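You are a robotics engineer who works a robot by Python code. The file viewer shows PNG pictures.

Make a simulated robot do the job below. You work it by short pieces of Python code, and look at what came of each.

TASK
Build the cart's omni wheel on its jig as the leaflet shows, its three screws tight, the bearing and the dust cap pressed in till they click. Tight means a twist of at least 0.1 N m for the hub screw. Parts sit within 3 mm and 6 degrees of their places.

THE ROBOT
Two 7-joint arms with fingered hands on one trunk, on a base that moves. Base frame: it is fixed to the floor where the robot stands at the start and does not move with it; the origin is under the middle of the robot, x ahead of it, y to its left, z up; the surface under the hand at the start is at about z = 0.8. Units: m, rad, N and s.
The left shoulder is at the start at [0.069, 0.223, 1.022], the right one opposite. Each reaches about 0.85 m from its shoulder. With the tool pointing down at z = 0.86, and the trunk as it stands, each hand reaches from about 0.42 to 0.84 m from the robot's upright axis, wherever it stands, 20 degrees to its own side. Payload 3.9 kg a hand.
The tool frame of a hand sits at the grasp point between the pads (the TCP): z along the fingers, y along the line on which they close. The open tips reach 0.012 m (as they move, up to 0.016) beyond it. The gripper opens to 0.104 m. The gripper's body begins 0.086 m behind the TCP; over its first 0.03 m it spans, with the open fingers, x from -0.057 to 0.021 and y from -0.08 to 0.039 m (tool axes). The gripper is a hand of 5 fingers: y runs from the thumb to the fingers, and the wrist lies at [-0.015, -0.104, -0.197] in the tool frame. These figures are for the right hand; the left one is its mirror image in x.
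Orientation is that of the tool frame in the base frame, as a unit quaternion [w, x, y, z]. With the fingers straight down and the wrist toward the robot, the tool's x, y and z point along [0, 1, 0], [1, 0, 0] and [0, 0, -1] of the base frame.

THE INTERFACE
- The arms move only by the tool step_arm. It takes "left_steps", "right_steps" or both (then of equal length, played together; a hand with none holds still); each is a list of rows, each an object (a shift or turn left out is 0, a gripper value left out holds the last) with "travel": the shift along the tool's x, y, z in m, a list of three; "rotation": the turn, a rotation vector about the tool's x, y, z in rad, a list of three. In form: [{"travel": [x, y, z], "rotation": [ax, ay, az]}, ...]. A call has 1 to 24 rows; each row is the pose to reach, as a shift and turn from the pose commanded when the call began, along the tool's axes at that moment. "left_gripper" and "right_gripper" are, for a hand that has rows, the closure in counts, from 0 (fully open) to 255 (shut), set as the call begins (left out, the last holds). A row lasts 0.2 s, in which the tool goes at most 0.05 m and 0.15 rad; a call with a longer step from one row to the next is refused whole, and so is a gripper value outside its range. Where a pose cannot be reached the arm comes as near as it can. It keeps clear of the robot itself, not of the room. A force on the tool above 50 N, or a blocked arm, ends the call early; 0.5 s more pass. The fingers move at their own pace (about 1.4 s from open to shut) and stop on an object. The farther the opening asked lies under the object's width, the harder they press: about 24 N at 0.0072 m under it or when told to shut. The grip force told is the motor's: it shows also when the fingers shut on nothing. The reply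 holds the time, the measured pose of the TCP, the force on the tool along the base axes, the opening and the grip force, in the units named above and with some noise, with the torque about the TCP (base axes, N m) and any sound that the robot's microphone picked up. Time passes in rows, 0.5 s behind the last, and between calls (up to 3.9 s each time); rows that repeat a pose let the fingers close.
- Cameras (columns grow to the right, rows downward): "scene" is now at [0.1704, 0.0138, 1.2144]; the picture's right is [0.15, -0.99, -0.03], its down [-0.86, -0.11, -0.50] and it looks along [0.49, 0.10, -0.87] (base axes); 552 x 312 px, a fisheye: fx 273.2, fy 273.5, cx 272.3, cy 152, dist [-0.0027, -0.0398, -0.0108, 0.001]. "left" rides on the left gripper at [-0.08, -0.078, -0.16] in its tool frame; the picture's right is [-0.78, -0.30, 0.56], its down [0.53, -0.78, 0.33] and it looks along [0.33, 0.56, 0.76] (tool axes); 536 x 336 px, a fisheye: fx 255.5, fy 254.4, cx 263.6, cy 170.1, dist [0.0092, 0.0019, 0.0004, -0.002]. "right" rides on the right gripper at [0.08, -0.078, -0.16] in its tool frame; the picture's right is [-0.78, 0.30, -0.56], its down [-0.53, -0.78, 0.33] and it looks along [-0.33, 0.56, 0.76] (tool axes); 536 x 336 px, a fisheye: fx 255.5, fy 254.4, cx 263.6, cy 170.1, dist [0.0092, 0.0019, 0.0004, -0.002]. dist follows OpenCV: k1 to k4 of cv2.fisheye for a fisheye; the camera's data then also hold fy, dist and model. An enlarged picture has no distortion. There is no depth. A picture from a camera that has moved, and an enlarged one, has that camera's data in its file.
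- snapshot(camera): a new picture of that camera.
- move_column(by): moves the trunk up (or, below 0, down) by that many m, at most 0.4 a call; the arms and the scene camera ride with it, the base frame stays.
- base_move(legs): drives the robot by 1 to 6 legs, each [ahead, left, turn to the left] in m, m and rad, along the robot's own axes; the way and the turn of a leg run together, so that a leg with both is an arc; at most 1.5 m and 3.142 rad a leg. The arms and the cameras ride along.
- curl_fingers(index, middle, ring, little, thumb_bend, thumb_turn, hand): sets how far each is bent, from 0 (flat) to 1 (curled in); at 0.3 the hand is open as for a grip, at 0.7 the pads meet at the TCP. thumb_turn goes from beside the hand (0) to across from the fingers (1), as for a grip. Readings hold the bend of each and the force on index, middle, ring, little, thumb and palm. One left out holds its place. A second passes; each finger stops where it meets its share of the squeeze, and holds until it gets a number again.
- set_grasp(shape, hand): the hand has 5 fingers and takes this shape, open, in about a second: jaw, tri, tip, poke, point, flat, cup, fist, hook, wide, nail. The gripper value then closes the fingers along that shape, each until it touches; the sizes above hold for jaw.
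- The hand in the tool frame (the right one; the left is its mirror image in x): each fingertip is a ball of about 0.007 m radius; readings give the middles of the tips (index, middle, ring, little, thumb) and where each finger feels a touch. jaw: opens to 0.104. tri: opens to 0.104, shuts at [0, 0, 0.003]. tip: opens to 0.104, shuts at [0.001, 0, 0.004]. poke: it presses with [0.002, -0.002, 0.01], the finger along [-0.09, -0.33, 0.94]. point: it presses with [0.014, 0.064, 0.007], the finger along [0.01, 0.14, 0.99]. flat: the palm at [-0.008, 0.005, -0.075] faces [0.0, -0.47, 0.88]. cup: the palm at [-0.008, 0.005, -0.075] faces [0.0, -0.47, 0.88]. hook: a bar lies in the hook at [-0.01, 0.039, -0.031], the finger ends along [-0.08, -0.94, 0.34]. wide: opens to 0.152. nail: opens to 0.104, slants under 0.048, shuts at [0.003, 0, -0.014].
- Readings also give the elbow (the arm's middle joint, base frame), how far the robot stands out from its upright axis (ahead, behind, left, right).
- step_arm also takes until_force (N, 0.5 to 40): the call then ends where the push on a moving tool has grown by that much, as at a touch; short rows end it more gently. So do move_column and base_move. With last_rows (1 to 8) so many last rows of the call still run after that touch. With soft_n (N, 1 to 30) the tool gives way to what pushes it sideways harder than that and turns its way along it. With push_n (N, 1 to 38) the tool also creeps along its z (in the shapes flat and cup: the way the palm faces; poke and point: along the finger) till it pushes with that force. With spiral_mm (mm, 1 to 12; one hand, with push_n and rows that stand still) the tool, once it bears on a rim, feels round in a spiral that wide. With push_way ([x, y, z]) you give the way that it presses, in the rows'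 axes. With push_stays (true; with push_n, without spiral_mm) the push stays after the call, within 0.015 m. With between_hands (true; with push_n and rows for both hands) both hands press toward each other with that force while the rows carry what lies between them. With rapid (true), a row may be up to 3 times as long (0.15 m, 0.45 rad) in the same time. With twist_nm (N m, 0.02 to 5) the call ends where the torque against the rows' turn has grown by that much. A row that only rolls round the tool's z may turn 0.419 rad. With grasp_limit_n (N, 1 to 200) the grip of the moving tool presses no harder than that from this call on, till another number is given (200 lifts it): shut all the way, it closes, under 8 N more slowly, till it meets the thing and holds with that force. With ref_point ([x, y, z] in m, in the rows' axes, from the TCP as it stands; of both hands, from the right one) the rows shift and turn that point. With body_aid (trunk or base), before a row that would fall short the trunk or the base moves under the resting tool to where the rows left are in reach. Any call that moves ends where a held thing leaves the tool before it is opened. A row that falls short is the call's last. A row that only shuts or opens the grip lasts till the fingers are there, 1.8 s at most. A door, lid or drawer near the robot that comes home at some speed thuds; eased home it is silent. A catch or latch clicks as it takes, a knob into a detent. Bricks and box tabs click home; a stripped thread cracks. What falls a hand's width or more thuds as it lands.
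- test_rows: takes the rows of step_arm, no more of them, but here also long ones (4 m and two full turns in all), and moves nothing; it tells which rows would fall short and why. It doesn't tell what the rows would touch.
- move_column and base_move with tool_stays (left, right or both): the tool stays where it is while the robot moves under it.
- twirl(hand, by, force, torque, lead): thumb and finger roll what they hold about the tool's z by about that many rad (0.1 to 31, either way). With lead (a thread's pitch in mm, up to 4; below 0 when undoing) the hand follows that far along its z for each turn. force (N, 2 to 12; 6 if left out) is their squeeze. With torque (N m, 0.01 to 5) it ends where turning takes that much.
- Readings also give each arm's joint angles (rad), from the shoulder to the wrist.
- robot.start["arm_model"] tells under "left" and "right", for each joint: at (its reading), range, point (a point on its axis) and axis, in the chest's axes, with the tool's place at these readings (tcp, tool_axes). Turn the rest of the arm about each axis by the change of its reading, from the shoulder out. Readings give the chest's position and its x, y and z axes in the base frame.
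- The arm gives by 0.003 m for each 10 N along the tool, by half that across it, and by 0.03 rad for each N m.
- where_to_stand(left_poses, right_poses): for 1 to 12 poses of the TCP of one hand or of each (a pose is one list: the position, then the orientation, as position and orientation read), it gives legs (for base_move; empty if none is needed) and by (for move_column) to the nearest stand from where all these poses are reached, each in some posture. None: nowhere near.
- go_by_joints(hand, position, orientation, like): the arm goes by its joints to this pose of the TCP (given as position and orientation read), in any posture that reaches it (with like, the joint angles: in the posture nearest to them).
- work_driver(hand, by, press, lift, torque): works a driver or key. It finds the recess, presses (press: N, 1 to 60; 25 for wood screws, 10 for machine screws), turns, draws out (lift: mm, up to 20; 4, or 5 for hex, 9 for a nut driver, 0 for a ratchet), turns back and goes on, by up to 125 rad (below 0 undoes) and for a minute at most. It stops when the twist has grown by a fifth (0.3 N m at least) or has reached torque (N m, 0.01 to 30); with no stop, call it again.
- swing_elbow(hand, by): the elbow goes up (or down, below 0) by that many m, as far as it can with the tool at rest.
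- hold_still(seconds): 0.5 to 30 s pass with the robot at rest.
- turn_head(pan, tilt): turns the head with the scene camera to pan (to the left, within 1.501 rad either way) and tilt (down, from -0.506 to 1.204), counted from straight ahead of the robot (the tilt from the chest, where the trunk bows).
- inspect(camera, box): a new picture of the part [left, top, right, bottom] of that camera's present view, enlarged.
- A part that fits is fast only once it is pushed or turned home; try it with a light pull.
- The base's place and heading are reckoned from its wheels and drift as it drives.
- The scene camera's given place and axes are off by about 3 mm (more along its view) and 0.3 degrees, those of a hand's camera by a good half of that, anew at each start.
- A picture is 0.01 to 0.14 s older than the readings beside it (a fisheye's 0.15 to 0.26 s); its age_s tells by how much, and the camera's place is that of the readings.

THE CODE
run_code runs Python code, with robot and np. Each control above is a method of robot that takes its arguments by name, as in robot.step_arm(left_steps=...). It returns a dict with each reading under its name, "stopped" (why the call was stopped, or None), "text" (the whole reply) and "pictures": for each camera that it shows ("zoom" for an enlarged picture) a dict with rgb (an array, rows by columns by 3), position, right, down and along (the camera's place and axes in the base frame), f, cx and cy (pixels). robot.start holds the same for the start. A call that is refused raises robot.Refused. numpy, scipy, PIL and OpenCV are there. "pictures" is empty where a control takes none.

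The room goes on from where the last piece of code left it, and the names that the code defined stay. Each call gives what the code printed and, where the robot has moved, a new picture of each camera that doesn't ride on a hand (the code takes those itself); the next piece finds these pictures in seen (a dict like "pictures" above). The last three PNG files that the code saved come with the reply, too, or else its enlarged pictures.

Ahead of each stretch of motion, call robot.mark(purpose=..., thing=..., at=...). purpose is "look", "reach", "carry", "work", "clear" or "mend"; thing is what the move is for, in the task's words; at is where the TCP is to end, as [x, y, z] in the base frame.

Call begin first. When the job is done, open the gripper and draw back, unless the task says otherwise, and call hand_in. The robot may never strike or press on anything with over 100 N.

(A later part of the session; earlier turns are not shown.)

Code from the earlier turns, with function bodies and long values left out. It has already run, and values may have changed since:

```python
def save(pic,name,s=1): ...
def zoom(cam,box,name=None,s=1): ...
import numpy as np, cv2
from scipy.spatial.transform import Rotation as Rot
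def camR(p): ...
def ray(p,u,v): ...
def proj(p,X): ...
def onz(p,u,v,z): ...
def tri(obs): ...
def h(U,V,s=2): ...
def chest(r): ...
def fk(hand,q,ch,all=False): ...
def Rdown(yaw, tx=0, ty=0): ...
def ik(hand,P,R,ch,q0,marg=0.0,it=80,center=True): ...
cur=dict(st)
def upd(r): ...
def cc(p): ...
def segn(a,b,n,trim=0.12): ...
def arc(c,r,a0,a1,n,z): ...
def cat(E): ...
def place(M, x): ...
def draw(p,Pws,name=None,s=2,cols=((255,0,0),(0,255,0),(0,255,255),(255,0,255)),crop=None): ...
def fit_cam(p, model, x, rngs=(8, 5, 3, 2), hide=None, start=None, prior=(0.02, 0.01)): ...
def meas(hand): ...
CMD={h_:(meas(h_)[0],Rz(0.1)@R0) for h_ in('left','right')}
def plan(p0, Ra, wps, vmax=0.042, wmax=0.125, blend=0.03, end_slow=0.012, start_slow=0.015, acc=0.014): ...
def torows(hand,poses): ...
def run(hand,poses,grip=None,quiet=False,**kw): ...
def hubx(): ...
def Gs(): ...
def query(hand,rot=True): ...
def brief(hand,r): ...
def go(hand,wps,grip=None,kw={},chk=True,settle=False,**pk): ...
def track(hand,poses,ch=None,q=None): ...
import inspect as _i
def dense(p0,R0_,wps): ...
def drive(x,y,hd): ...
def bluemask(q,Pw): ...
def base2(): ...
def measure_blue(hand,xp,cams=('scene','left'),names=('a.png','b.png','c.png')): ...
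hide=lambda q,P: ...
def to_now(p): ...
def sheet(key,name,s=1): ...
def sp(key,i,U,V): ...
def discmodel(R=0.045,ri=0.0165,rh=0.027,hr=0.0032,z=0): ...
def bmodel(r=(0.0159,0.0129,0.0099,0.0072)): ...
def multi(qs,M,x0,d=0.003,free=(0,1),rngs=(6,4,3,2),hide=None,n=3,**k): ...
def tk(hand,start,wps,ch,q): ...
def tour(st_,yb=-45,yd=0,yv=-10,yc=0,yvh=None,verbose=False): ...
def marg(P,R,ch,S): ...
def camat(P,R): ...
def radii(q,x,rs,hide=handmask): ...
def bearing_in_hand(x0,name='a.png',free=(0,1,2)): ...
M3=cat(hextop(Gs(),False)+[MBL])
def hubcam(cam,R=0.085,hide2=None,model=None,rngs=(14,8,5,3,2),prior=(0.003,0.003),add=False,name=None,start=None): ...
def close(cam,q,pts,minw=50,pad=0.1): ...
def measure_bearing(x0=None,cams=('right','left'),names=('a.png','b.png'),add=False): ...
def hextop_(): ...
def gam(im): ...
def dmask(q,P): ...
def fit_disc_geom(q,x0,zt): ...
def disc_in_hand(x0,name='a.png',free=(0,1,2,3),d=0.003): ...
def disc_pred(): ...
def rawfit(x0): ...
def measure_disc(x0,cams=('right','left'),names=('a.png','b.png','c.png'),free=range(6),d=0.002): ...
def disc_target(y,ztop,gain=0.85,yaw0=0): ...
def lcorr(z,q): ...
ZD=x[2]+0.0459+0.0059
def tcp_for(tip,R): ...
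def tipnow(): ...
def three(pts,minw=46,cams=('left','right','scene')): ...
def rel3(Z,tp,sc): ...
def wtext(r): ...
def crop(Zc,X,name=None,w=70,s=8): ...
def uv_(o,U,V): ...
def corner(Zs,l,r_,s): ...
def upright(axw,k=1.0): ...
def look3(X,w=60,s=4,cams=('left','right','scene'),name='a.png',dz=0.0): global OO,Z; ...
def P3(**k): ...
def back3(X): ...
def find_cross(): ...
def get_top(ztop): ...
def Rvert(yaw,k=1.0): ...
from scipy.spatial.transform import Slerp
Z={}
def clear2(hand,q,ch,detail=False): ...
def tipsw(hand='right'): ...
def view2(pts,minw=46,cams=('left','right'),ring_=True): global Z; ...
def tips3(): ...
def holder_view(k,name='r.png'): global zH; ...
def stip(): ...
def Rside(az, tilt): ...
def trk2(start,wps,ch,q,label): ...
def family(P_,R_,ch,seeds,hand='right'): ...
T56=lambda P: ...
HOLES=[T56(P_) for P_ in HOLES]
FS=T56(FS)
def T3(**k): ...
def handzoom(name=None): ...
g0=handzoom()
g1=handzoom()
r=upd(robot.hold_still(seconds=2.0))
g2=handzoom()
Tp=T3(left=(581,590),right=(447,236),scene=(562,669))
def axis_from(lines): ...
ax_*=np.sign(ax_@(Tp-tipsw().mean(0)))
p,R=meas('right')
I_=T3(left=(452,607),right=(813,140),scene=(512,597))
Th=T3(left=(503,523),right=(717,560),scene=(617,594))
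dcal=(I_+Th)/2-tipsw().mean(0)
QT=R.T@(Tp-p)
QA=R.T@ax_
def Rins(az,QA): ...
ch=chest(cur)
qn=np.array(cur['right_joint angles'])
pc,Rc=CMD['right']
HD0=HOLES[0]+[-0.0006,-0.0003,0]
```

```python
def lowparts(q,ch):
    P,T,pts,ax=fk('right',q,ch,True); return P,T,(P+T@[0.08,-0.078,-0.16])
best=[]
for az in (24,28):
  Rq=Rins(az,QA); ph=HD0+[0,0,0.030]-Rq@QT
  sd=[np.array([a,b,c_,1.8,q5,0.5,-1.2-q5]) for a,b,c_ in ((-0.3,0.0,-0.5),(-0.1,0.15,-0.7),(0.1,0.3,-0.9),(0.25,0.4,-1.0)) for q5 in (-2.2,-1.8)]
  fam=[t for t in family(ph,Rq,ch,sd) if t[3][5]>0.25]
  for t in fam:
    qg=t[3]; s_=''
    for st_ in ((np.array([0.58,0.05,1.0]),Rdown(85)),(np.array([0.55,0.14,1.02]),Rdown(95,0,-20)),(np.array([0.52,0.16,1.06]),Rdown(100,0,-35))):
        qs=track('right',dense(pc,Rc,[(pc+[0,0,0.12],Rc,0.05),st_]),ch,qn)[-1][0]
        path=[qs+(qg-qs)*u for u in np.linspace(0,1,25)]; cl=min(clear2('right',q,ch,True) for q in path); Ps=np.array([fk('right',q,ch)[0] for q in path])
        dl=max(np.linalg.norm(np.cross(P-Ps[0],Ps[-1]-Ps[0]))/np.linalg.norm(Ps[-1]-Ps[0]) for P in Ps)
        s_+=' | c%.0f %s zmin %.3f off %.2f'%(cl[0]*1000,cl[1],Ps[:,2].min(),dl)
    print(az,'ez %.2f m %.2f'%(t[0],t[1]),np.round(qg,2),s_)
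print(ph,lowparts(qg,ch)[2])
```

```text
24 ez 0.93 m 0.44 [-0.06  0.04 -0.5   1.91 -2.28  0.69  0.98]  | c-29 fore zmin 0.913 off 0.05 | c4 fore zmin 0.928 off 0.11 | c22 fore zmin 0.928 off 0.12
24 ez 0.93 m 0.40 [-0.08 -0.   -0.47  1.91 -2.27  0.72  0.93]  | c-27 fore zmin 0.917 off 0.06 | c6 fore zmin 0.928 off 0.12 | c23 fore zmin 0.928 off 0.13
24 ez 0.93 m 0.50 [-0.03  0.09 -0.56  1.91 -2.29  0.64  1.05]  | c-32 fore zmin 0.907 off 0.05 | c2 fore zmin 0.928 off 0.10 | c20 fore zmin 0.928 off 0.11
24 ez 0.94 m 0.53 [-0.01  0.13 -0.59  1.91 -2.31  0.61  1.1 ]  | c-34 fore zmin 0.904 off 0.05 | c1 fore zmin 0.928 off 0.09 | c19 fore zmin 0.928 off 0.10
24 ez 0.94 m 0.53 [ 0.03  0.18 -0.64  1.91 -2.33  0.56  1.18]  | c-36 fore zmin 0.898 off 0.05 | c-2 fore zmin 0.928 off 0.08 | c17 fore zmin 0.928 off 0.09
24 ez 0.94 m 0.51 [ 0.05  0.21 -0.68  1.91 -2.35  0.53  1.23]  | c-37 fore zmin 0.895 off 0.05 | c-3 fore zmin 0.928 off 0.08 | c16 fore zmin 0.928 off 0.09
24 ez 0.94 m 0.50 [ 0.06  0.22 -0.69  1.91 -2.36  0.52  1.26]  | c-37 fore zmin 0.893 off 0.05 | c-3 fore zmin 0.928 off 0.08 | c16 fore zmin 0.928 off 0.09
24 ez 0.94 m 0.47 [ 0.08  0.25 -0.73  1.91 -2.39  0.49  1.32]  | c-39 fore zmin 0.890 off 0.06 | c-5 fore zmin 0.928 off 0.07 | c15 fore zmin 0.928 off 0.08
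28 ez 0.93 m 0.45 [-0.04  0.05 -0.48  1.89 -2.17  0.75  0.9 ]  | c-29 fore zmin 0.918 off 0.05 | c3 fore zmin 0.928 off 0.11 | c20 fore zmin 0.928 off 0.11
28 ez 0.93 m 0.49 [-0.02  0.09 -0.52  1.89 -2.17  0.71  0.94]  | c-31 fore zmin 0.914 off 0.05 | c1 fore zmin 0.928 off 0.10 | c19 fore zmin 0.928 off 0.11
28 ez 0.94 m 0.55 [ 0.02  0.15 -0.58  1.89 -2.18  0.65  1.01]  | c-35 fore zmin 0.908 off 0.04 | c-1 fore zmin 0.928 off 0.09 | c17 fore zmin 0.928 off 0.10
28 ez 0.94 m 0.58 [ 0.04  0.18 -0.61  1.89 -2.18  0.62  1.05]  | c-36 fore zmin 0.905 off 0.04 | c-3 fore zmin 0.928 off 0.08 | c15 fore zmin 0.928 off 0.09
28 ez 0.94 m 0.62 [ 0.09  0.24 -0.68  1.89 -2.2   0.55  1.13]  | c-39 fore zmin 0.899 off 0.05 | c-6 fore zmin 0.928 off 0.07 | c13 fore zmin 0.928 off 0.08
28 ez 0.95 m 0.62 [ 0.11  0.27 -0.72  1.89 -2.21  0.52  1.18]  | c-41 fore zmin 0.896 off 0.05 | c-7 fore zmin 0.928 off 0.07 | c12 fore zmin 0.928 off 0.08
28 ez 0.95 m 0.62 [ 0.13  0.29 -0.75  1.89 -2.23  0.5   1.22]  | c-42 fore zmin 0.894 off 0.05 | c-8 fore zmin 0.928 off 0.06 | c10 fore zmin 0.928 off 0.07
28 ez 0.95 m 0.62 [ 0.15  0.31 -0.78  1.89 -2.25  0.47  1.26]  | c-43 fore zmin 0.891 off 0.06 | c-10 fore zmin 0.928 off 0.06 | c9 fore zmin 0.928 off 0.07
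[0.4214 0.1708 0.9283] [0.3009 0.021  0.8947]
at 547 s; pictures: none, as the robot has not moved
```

```python
az=25; Rq=Rins(az,QA); cands=[]
for zh in (0.98,1.02,1.06):
  ph=np.r_[(HD0-Rq@QT)[:2],zh]
  sd=[np.array([a,b,c_,1.9,-2.1,0.7,0.9]) for a,b,c_ in ((-0.1,0.0,-0.4),(0.1,0.1,-0.55),(0.3,0.25,-0.75))]
  for t in [t for t in family(ph,Rq,ch,sd) if t[3][5]>0.2]:
    qg=t[3]; s_=''
    for st_ in ((np.array([0.56,0.08,1.06]),Rdown(88,0,-10)),(np.array([0.53,0.14,1.06]),Rdown(95,0,-25)),(np.array([0.52,0.14,1.10]),Rdown(95,0,-25))):
        o_=track('right',dense(pc,Rc,[(pc+[0,0,0.12],Rc,0.05),st_]),ch,qn); qs=o_[-1][0]
        path=[qs+(qg-qs)*u for u in np.linspace(0,1,25)]; cl=min(clear2('right',q,ch,True) for q in path); Ps=np.array([fk('right',q,ch)[0] for q in path])
        dl=max(np.linalg.norm(np.cross(P-Ps[0],Ps[-1]-Ps[0]))/np.linalg.norm(Ps[-1]-Ps[0]) for P in Ps)
        s_+=' | c%.0f %s zmin %.3f off %.2f m%.2f'%(cl[0]*1000,cl[1],Ps[:,2].min(),dl,min(o[2] for o in o_))
    print(zh,'ez %.2f m %.2f'%(t[0],t[1]),np.round(qg,2),s_)
    trk2((ph,Rq),[(HD0-Rq@QT-[0,0,0.006],Rq)],ch,qg,'descent')
```

```text
0.98 ez 0.93 m 0.45 [-0.    0.05 -0.52  2.04 -2.39  0.8   1.18]  | c7 fore zmin 0.980 off 0.06 m0.49 | c24 fore zmin 0.980 off 0.11 m0.29 | c28 fore zmin 0.980 off 0.11 m0.26
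   descent    err 0.0000 marg 0.48 clear 56 fore [-0.01  0.14 -0.6   1.8  -2.14  0.53  0.91] [ 0.07 -0.2   0.94]
0.98 ez 0.93 m 0.36 [-0.05 -0.04 -0.45  2.04 -2.38  0.87  1.08]  | c10 fore zmin 0.980 off 0.08 m0.49 | c25 fore zmin 0.980 off 0.12 m0.29 | c29 fore zmin 0.980 off 0.13 m0.26
   descent    err 0.0000 marg 0.39 clear 56 fore [-0.07  0.05 -0.5   1.8  -2.13  0.63  0.8 ] [ 0.05 -0.17  0.93]
0.98 ez 0.94 m 0.44 [ 0.06  0.14 -0.61  2.04 -2.42  0.72  1.31]  | c5 fore zmin 0.976 off 0.05 m0.49 | c22 fore zmin 0.980 off 0.09 m0.29 | c26 fore zmin 0.980 off 0.09 m0.26
   descent    err 0.0000 marg 0.50 clear 56 fore [ 0.06  0.24 -0.72  1.8  -2.19  0.42  1.07] [ 0.1  -0.23  0.94]
1.02 ez 0.94 m 0.39 [ 0.04  0.01 -0.51  2.12 -2.46  0.92  1.28]  | c16 fore zmin 0.996 off 0.05 m0.49 | c30 fore zmin 1.020 off 0.10 m0.29 | c34 fore zmin 1.020 off 0.11 m0.26
   descent    err 0.0000 marg 0.44 clear 57 fore [-0.01  0.15 -0.6   1.8  -2.14  0.53  0.92] [ 0.07 -0.2   0.94]
1.02 ez 0.94 m 0.32 [-0.   -0.08 -0.45  2.12 -2.46  0.99  1.18]  | c18 fore zmin 1.000 off 0.06 m0.49 | c31 fore zmin 1.020 off 0.11 m0.29 | c34 fore zmin 1.020 off 0.12 m0.26
   descent    err 0.0000 marg 0.35 clear 57 fore [-0.07  0.05 -0.5   1.8  -2.13  0.63  0.8 ] [ 0.05 -0.17  0.93]
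1.02 ez 0.94 m 0.38 [ 0.1   0.11 -0.59  2.12 -2.49  0.84  1.41]  | c16 fore zmin 0.990 off 0.05 m0.49 | c30 fore zmin 1.020 off 0.08 m0.29 | c34 fore zmin 1.020 off 0.09 m0.26
   descent    err 0.0000 marg 0.41 clear 57 fore [ 0.07  0.25 -0.74  1.8  -2.2   0.41  1.1 ] [ 0.1  -0.23  0.94]
1.06 ez 0.94 m 0.32 [ 0.1  -0.04 -0.5   2.19 -2.52  1.05  1.38]  | c24 fore zmin 1.006 off 0.07 m0.49 | c35 fore zmin 1.035 off 0.08 m0.29 | c38 fore zmin 1.060 off 0.09 m0.26
   descent    err 0.0000 marg 0.37 clear 56 fore [-0.01  0.15 -0.61  1.8  -2.14  0.53  0.92] [ 0.07 -0.2   0.94]
1.06 ez 0.94 m 0.28 [ 0.06 -0.12 -0.44  2.19 -2.52  1.11  1.28]  | c25 fore zmin 1.009 off 0.06 m0.49 | c35 fore zmin 1.037 off 0.09 m0.29 | c37 fore zmin 1.060 off 0.11 m0.26
   descent    err 0.0000 marg 0.31 clear 56 fore [-0.07  0.06 -0.51  1.8  -2.13  0.63  0.81] [ 0.05 -0.17  0.93]
1.06 ez 0.94 m 0.32 [ 0.17  0.07 -0.58  2.19 -2.53  0.97  1.51]  | c25 fore zmin 1.002 off 0.07 m0.49 | c36 fore zmin 1.033 off 0.07 m0.29 | c40 fore zmin 1.060 off 0.07 m0.26
   descent    err 0.0000 marg 0.36 clear 56 fore [ 0.08  0.26 -0.75  1.8  -2.2   0.4   1.11] [ 0.1  -0.23  0.94]
at 547 s; pictures: none, as the robot has not moved
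```

```python
ph=np.r_[(HD0-Rq@QT)[:2],1.02]
robot.mark(purpose='carry',thing='first screw',at=list(np.round(HD0-Rq@QT-[0,0,0.004],3)))
r=go('right',[(pc+[0,0,0.12],Rc,0.06),(np.array([0.53,0.14,1.06]),Rdown(95,0,-25))],vmax=0.04,start_slow=0.008,end_slow=0.015,acc=0.008)
print(cur['right_joint angles'],r.get('heard'))
assert cur['right_finger forces'][0]>1.5
qg,e,m=ik('right',ph,Rq,chest(cur),np.array([0.08,0.08,-0.57,2.12,-2.48,0.86,1.37]),marg=0.05,it=20,center=False); qs=np.array(cur['right_joint angles'])
cl=min(clear2('right',qs+(qg-qs)*u,chest(cur),True) for u in np.linspace(0,1,25)); print(cl,qg); assert cl[0]>0.02
def gbj(P_,R_,like):
    qq=Rot.from_matrix(R_).as_quat()
    r=upd(robot.go_by_joints(hand='right',position=list(map(float,P_)),orientation=[float(qq[3]),float(qq[0]),float(qq[1]),float(qq[2])],like=list(map(float,like))))
    CMD['right']=(np.array(P_,float),R_); brief('right',r); print(cur['right_joint angles'],cur['right_elbow']); return r
r=gbj(ph,Rq,qg); print(query('right')[0])
g3=handzoom(); save(np.hstack([g2['rgb'],g3['rgb']]),'a.png')
```

```text
right t 550.9 pos [0.5307 0.1392 1.0608] err [ 0.7 -0.8  0.8] [ 1. -2.  1.] F [1.0, -0.4, -1.6] w 0.0048 ff [3.0, 0.0, 0.0, 0.0, 3.1, 0.1] 
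[1.553, 0.431, -1.604, 1.653, -1.745, 0.78, 2.704] None
(np.float64(0.032507717196646774), 'fore') [ 0.083   0.0872 -0.5644  2.1189 -2.4684  0.8554  1.3661]
Traceback (most recent call last):
  File "code222", line 12, in <module>
    r=gbj(ph,Rq,qg); print(query('right')[0])
  File "code222", line 10, in gbj
    r=upd(robot.go_by_joints(hand='right',position=list(map(float,P_)),orientation=[float(qq[3]),float(qq[0]),float(qq[1]),float(qq[2])],like=list(map(float,like))))
          ~~~~~~~~~~~~~~~~~~^^^^^^^^^^^^^^^^^^^^^^^^^^^^^^^^^^^^^^^^^^^^^^^^^^^^^^^^^^^^^^^^^^^^^^^^^^^^^^^^^^^^^^^^^^^^^^^^^^^^^^^^^^^^^^^^^^^^^^^^^^^^^^^^^^^^^^^^
Refused: it found no way there; nothing moved
at 551 s; pictures: scene
```

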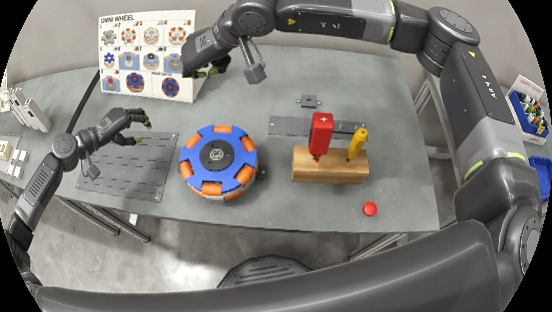

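```python
g3=handzoom(); save(np.hstack([g2['rgb'],g3['rgb']]),'a.png')
pc,Rc=CMD['right']; ch=chest(cur); qs=np.array(cur['right_joint angles'])
for az in (25,32):
  Rq_=Rins(az,QA)
  for zt_ in (1.05,):
    wps=[(np.r_[(HD0-Rq_@QT)[:2],zt_],Rq_,0.04),(HD0-Rq_@QT+[0,0,0.008],Rq_)]
    ps=plan(pc,Rc,wps,vmax=0.03,wmax=0.09); t=robot.test_rows(right_steps=torows('right',ps if len(ps)<=24 else [ps[int(i)] for i in np.linspace(0,len(ps)-1,24)])); print(az,t['text'][:900])
```

```text
25 every row is in reach
right fingertips at the last pose, as now bent (base frame): [[0.406, 0.17, 0.907], [0.377, 0.144, 0.931], [0.377, 0.139, 0.949], [0.377, 0.138, 0.962], [0.413, 0.153, 0.907]]
32 every row is in reach
right fingertips at the last pose, as now bent (base frame): [[0.405, 0.169, 0.907], [0.38, 0.139, 0.931], [0.381, 0.135, 0.949], [0.38, 0.133, 0.962], [0.415, 0.153, 0.907]]
at 551 s; pictures: scene, a.png
```

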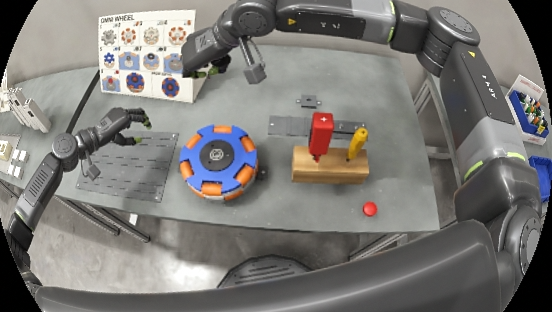

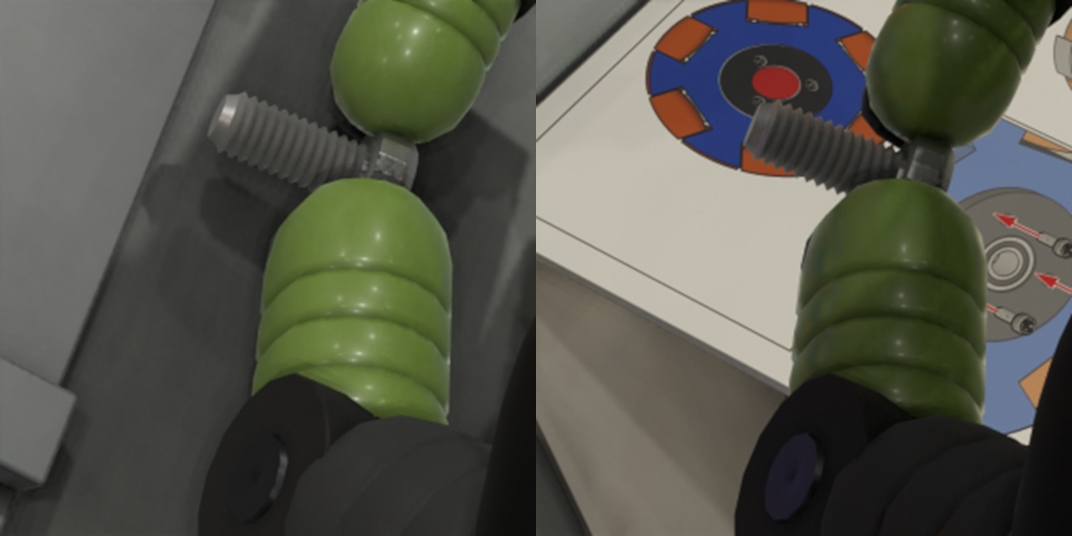

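```python
ph=np.r_[(HD0-Rq@QT)[:2],1.05]
out=track('right',dense(pc,Rc,[(ph,Rq)]),ch,qs); print([(round(clear2('right',o[0],ch)*1000),round(o[4][2],2)) for o in out],np.round(out[-1][0],2))
robot.mark(purpose='carry',thing='first screw',at=list(np.round(HD0-Rq@QT-[0,0,0.004],3)))
r=go('right',[(ph,Rq)],vmax=0.036,wmax=0.11,start_slow=0.015,end_slow=0.015)
qs=np.array(cur['right_joint angles']); print(qs,cur['right_elbow'],clear2('right',qs,chest(cur),True))
trk2(CMD['right'],[(HD0-Rq@QT-[0,0,0.006],Rq)],chest(cur),qs,'descent')
g4=handzoom(); save(np.hstack([g3['rgb'],g4['rgb']]),'a.png')
```

```text
[(143, np.float64(1.25)), (133, np.float64(1.25)), (123, np.float64(1.24)), (116, np.float64(1.22)), (102, np.float64(1.19)), (91, np.float64(1.17)), (81, np.float64(1.16)), (65, np.float64(1.1)), (60, np.float64(1.05)), (63, np.float64(1.02))] [ 0.58  0.48 -1.06  2.17 -2.81  0.62  2.26]
right t 553.3 pos [0.4236 0.1722 1.0502] err [1.9 1.8 0.2] [-1.  2. -0.] F [0.8, 0.2, 0.2] w 0.0029 ff [4.2, 0.0, 0.0, 0.0, 4.4, 0.0] 
[ 0.641  0.503 -1.117  2.178 -2.85   0.616  2.351] [0.2492, -0.291, 1.0298] (np.float64(0.06196044023826293), 'fore')
   descent    err 0.0000 marg 0.05 clear 50 fore [ 0.33  0.44 -1.08  1.8  -2.81  0.2   1.98] [ 0.17 -0.28  0.98]
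at 553 s; pictures: scene, a.png
```

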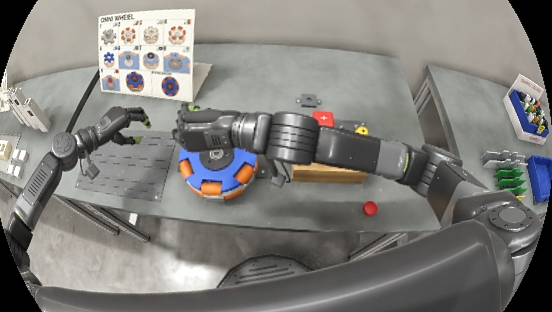

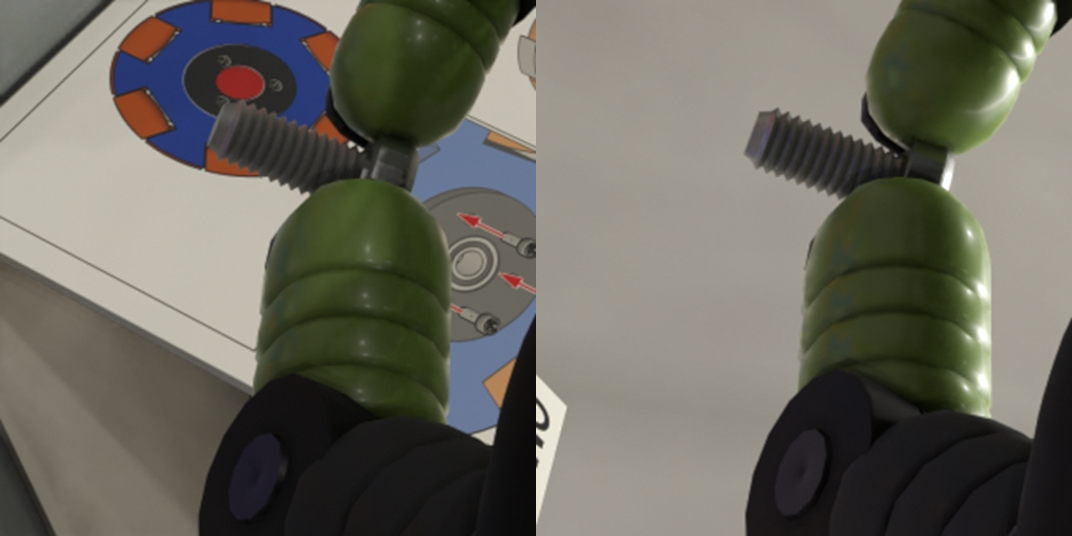

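```python
tg=HD0-Rq@(QT+[0,-0.0005,0.001])+[0,0,0.007]
robot.mark(purpose='carry',thing='first screw',at=list(np.round(tg-[0,0,0.011],3)))
r=go('right',[(tg,Rq)],settle=True,vmax=0.036,start_slow=0.02,end_slow=0.006,acc=0.01)
qs=np.array(cur['right_joint angles']); print(qs,cur['right_elbow'],clear2('right',qs,chest(cur),True))
ql=hubcam('left')
def qtip(): p,R=meas('right'); return p+R@QT
view2(np.vstack([qtip(),HD0]),minw=46,cams=('left','right','scene'))
```

```text
right t 555.3 pos [0.4199 0.1705 0.907 ] err [-0.7  0.1  1.3] [1. 4. 1.] F [0.0, 0.8, -1.2] w 0.0028 ff [4.5, 0.0, 0.0, 0.1, 4.9, 0.0] 
[ 0.258  0.408 -0.983  1.854 -2.592  0.274  1.712] [0.151, -0.2712, 0.9697] (np.float64(0.05641651022879453), 'fore')
left hub fit 140 167 0.08 shift mm [-2.52 -0.76  0.01] rot mrad [0.6 0.2 1.5]
left [[503.0, 502.0], [500.0, 618.0]]
right [[620.0, 522.0], [427.0, 489.0]]
scene [[576.0, 585.0], [588.0, 601.0]]
at 555 s; pictures: scene, l.png, r.png, s.png
```

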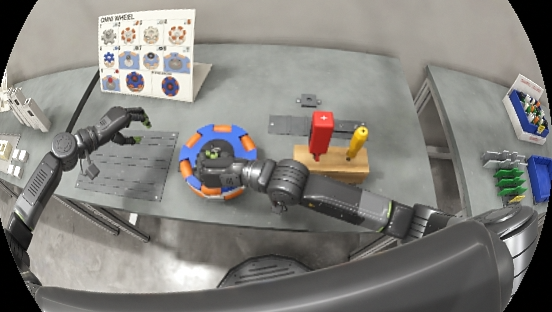

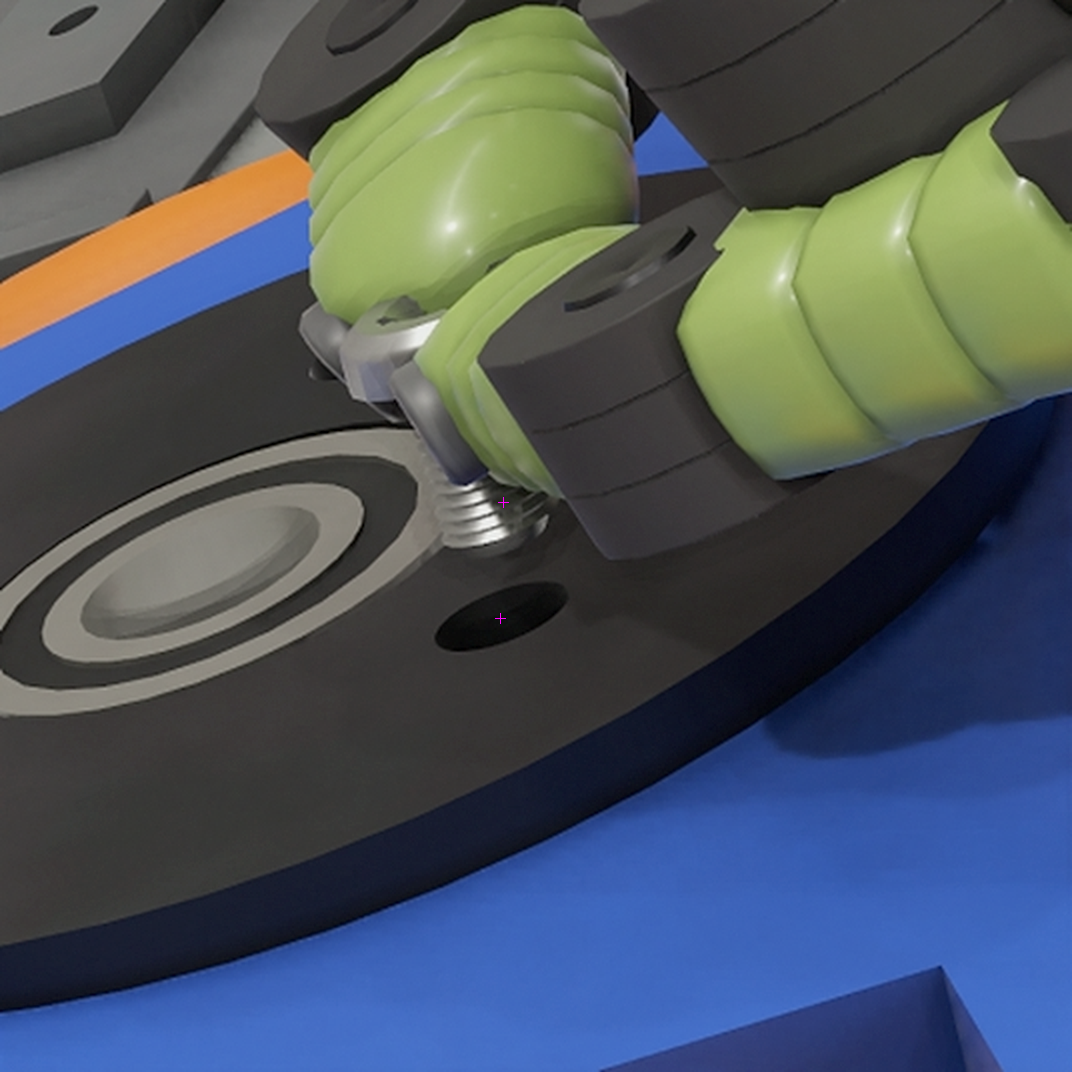

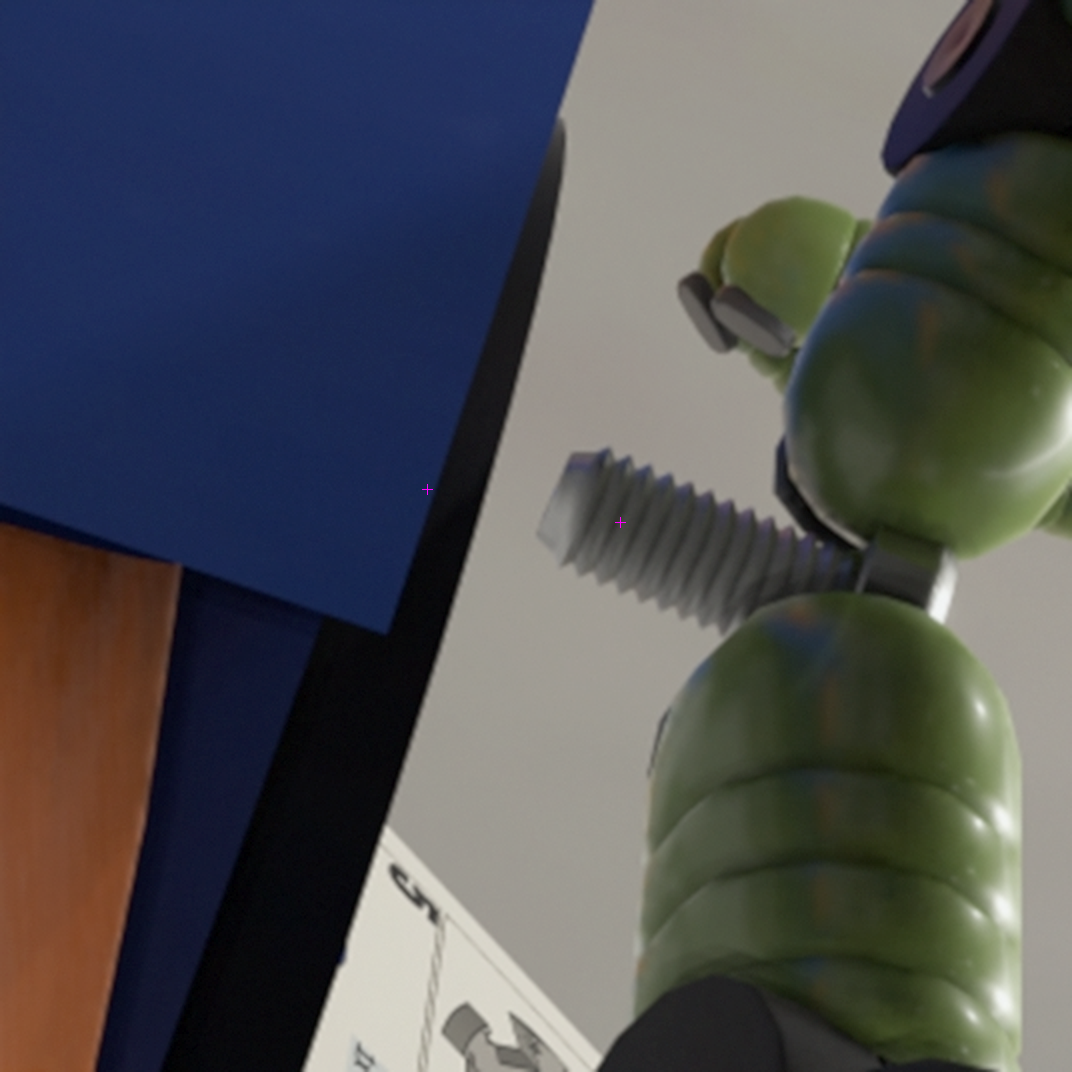

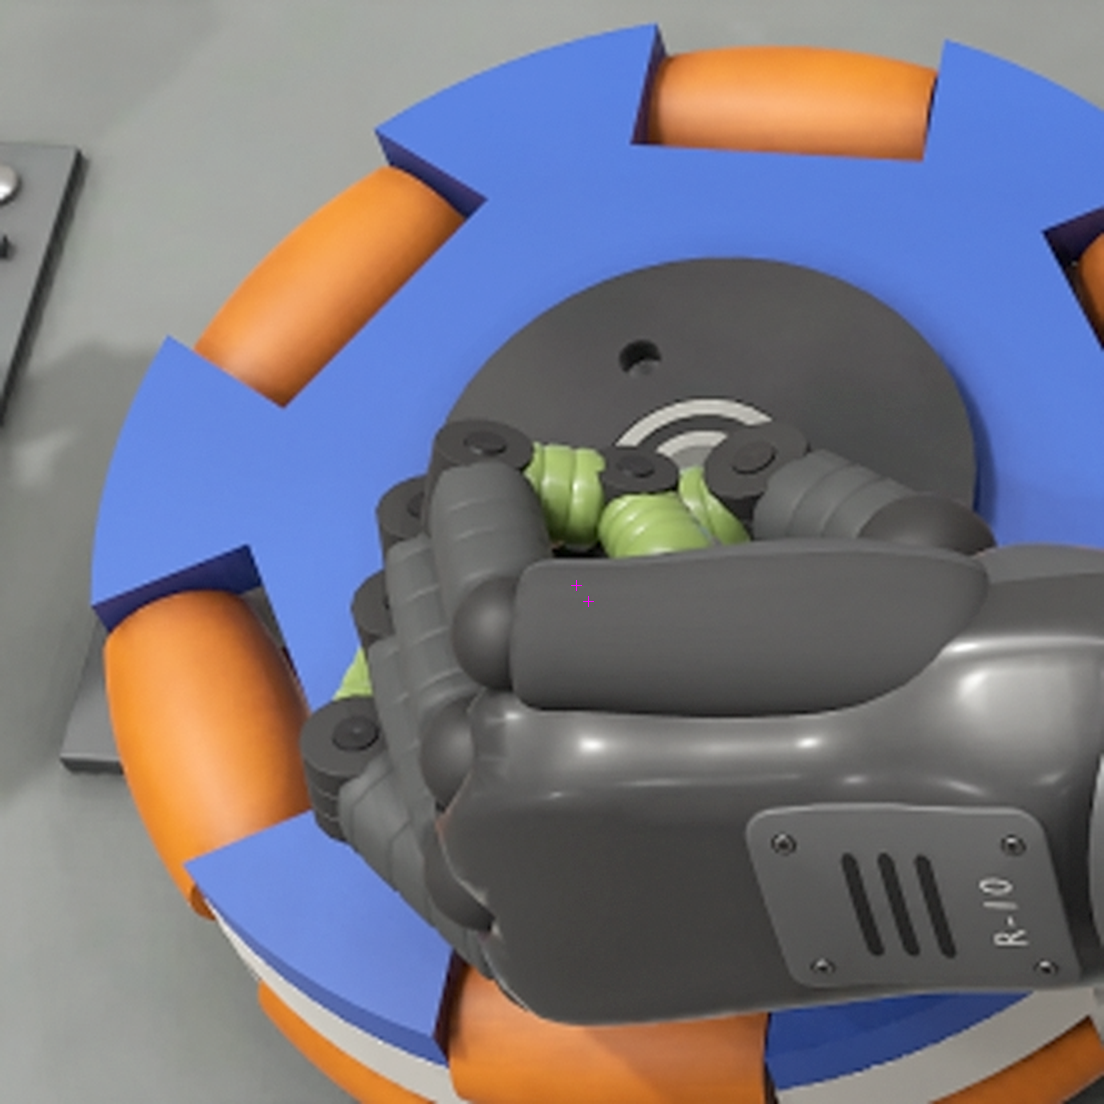

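```python
x=hubx(); zr=zoom('right',[120,120,300,300]); zr['cam']='right'; q0_=cc(zr)
cpos=q0_['position']; print(cpos)
Pw,Tw=place(M3,x); rr=np.linalg.norm(Pw[:,:2]-x[:2],axis=1); dirc=(cpos[:2]-x[:2])/np.linalg.norm(cpos[:2]-x[:2])
near=((Pw[:,:2]-x[:2])@dirc>0.06)&(rr>0.085)
# blue plate: outer arcs top and bottom, upright corner edges; disc: top rim
Pl=M3[0]; print(Pl[near][:, 2].min(),Pl[near][:,2].max(),rr[near].max())
draw(q0_,[Pw[near],arc(x[:2],0.044,150,300,40,ZD)[0]],'a.png')
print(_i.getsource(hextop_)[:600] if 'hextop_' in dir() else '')
```

```text
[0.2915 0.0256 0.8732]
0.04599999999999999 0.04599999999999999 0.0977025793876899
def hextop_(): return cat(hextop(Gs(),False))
at 555 s; pictures: a.png
```

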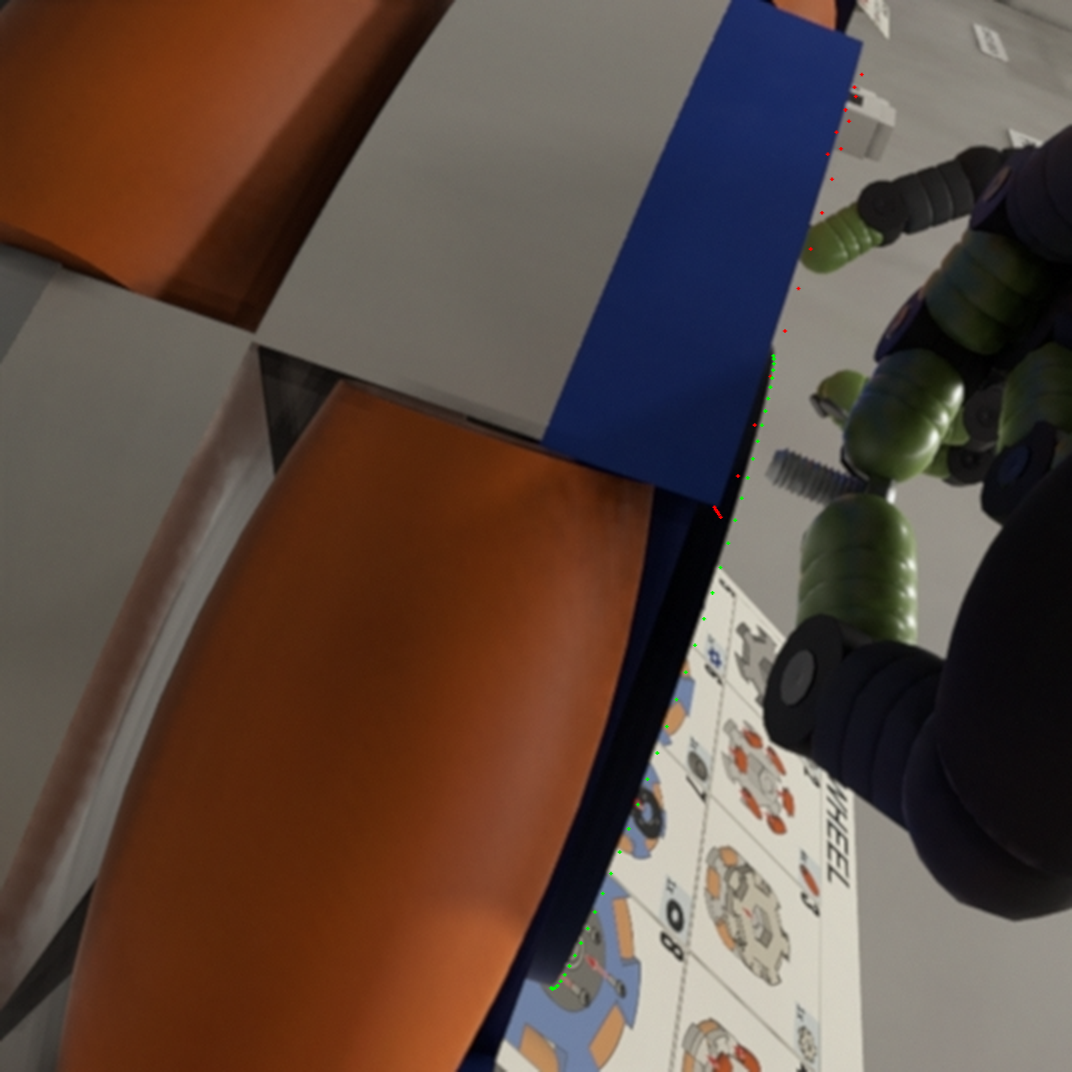

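```python
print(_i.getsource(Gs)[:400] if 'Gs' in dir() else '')
cd=x[:2]+[-0.0003,-0.0001]; dv=cpos[:2]-cd; D_=np.linalg.norm(dv); a0=np.degrees(np.arctan2(dv[1],dv[0])); da=np.degrees(np.arccos(0.044/D_))
E=[arc(cd,0.044,a0-da+8,a0+da-8,50,ZD)]
for s_ in (-1,1):
    a=np.radians(a0+s_*da); P_=np.r_[cd+0.044*np.array([np.cos(a),np.sin(a)]),0]; E.append(segn(P_+[0,0,ZD-0.004],P_+[0,0,ZD-0.0003],6))
sel=near&(rr>0.096); E.append((Pw[sel],Tw[sel]))
# plate corners: ends of the outer arcs
ang=np.degrees(np.arctan2(*(Pw[rr>0.096,:2]-x[:2]).T[::-1])); print(np.round(np.sort((ang-x[3])%360)[:24],1))
Cn=onz(q0_,*h(718,505),0.8804); print(Cn)
Mw=cat(E); x0_=np.array([0,0,0,0.])
qr,cov,a_,b_,m_=fit_cam(zr,Mw,x0_,rngs=(10,6,4,2),hide=lambda q,P:np.zeros(len(P),bool),prior=(0.003,0.003)); print(a_,b_,m_,(qr['position']-q0_['position'])*1000,Rot.from_matrix(camR(q0_).T@camR(qr)).as_rotvec()*1000)
draw(qr,[Mw[0]],'a.png')
Zr=dict(Z['right']); 
for k_ in('position','right','down','along'): Zr[k_]=qr[k_]
for zz in (Z['right'],Zr):
    Tp,e=tri([(Z['left'],*h(498,541)),(zz,*h(553,495))]); Hh=onz(Z['left'],*h(502,617),ZD); print(np.round((Tp-Hh)*1000,2),np.round(e,2),Hh-HD0)
Z['right']=Zr
ax_=axis_from({'left':((494,531),(418,362)),'right':((585,508),(760,572))}); ax_*=-np.sign(ax_[2]); print(ax_)
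```

```text
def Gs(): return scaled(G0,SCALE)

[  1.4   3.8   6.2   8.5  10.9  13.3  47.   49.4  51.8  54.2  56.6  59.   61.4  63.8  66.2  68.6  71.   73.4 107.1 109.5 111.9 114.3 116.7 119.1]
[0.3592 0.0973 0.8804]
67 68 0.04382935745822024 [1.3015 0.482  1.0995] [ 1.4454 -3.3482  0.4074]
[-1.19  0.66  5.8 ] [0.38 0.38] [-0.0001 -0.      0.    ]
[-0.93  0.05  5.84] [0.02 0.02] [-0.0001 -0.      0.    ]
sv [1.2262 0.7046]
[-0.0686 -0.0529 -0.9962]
at 555 s; pictures: a.png
```

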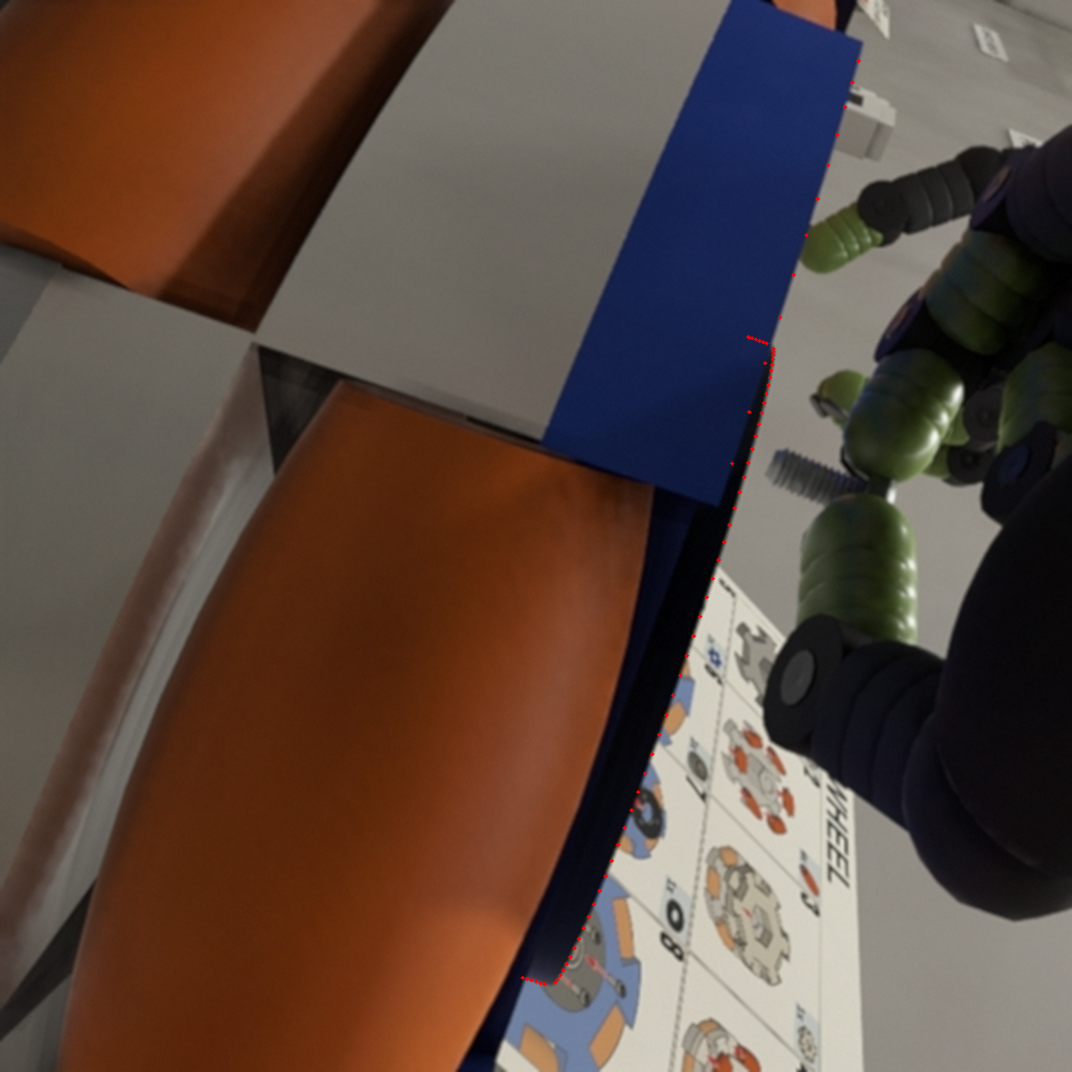

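```python
pc,Rc=CMD['right']; d=np.array([0.0009,0,-0.0048])
robot.mark(purpose='carry',thing='first screw',at=list(np.round(pc+d-[0,0,0.005],3)))
r=run('right',[(pc+d*k,Rc) for k in (0.5,0.9,1)])
def qlook():
    global Z
    ql_=hubcam('left'); zr=zoom('right',[120,120,300,300]); zr['cam']='right'
    qr,cov,a_,b_,m_=fit_cam(zr,Mw,x0_,rngs=(10,6,4,2),hide=lambda q,P:np.zeros(len(P),bool),prior=(0.003,0.003)); print('right fit',a_,b_,round(m_,2))
    z=zoom('right',[222,196,278,252]); 
    for k_ in('position','right','down','along'): z[k_]=qr[k_]
    zl=close('left',ql_,HD0[None]+[0,0,0.003],minw=46); Z={'left':zl,'right':z}; save(zl,'l.png',2); save(z,'r.png',2)
    for c_ in Z: print(c_,np.round((proj(Z[c_],[HD0,HD0+[0,0,0.01]])+0.5)*2-0.5).tolist())
qlook()
```

```text
right t 556.2 pos [0.421  0.1709 0.9   ] err [-0.5  0.5 -0.9] [1. 4. 1.] F [-0.6, 0.1, 0.1] w 0.0028 ff [4.5, 0.0, 0.1, 0.1, 4.9, 0.0] 
left hub fit 137 166 0.1 shift mm [-2.54 -0.89 -0.12] rot mrad [0.2 0.6 1.7]
right fit 28 39 0.17
left [[521.0, 601.0], [484.0, 477.0]]
right [[592.0, -422.0], [880.0, -321.0]]
at 556 s; pictures: scene, l.png, r.png
```

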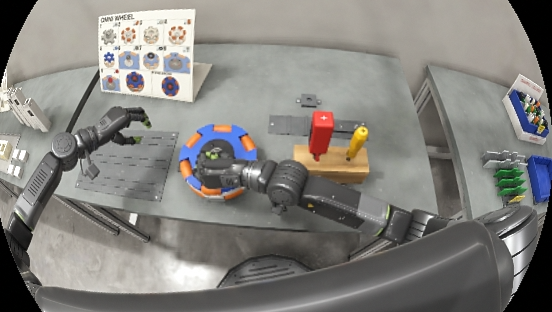

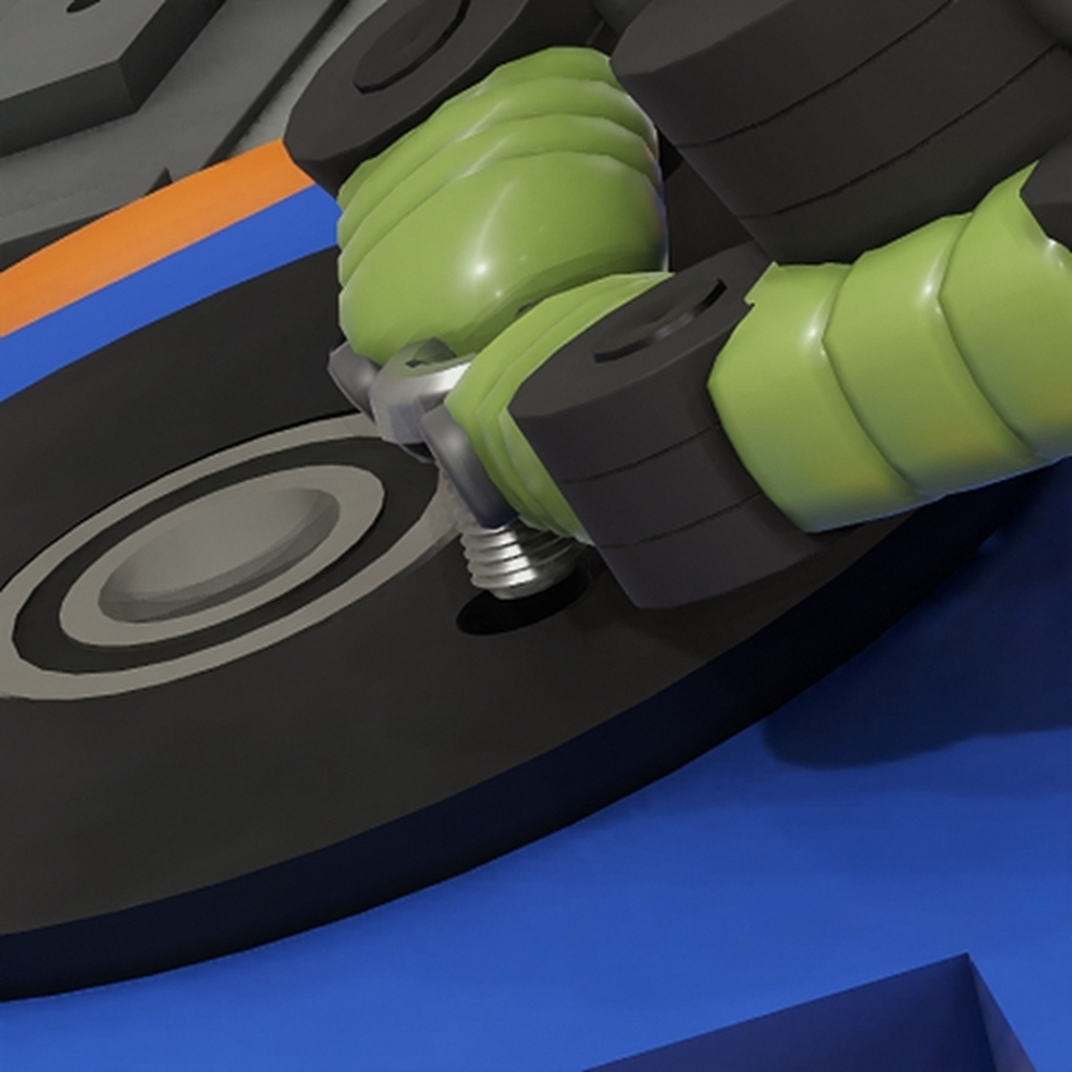

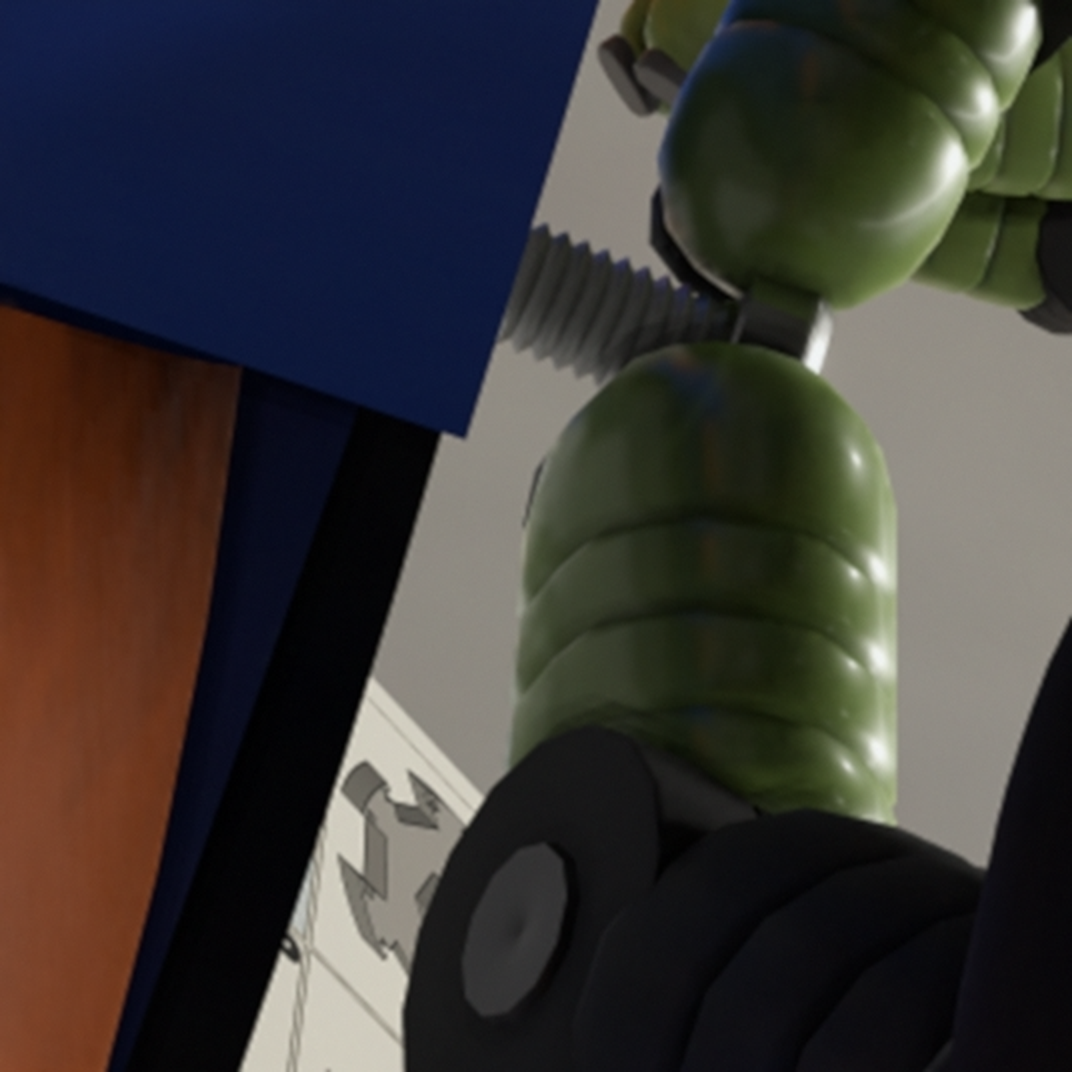

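```python
pc,Rc=CMD['right']
robot.mark(purpose='carry',thing='first screw',at=list(np.round(pc-[0,0,0.005],3)))
r=run('right',[(pc+[0.0003,0,-z_],Rc) for z_ in (0.0015,0.003,0.0045,0.0055,0.0055)],until_force=1.5); print(r.get('right_touch'))
ql=hubcam('left'); zl=close('left',ql,HD0[None]+[0,0,0.003],minw=46); save(zl,'l.png',2); handzoom('r.png')
```

```text
right t 557.3 pos [0.422  0.1696 0.8945] err [ 0.2 -0.8 -0.9] [1. 4. 1.] F [0.1, 1.3, 0.2] w 0.0023 ff [4.4, 0.0, 0.0, 0.1, 4.5, 0.0] 
[[0.003, 0.0023, -0.0121], None, None, None, [0.0016, -0.0069, -0.0088]]
left hub fit 132 171 0.11 shift mm [-2.47 -0.75 -0.09] rot mrad [0.6 0.2 1.7]
at 557 s; pictures: scene, l.png, r.png
```

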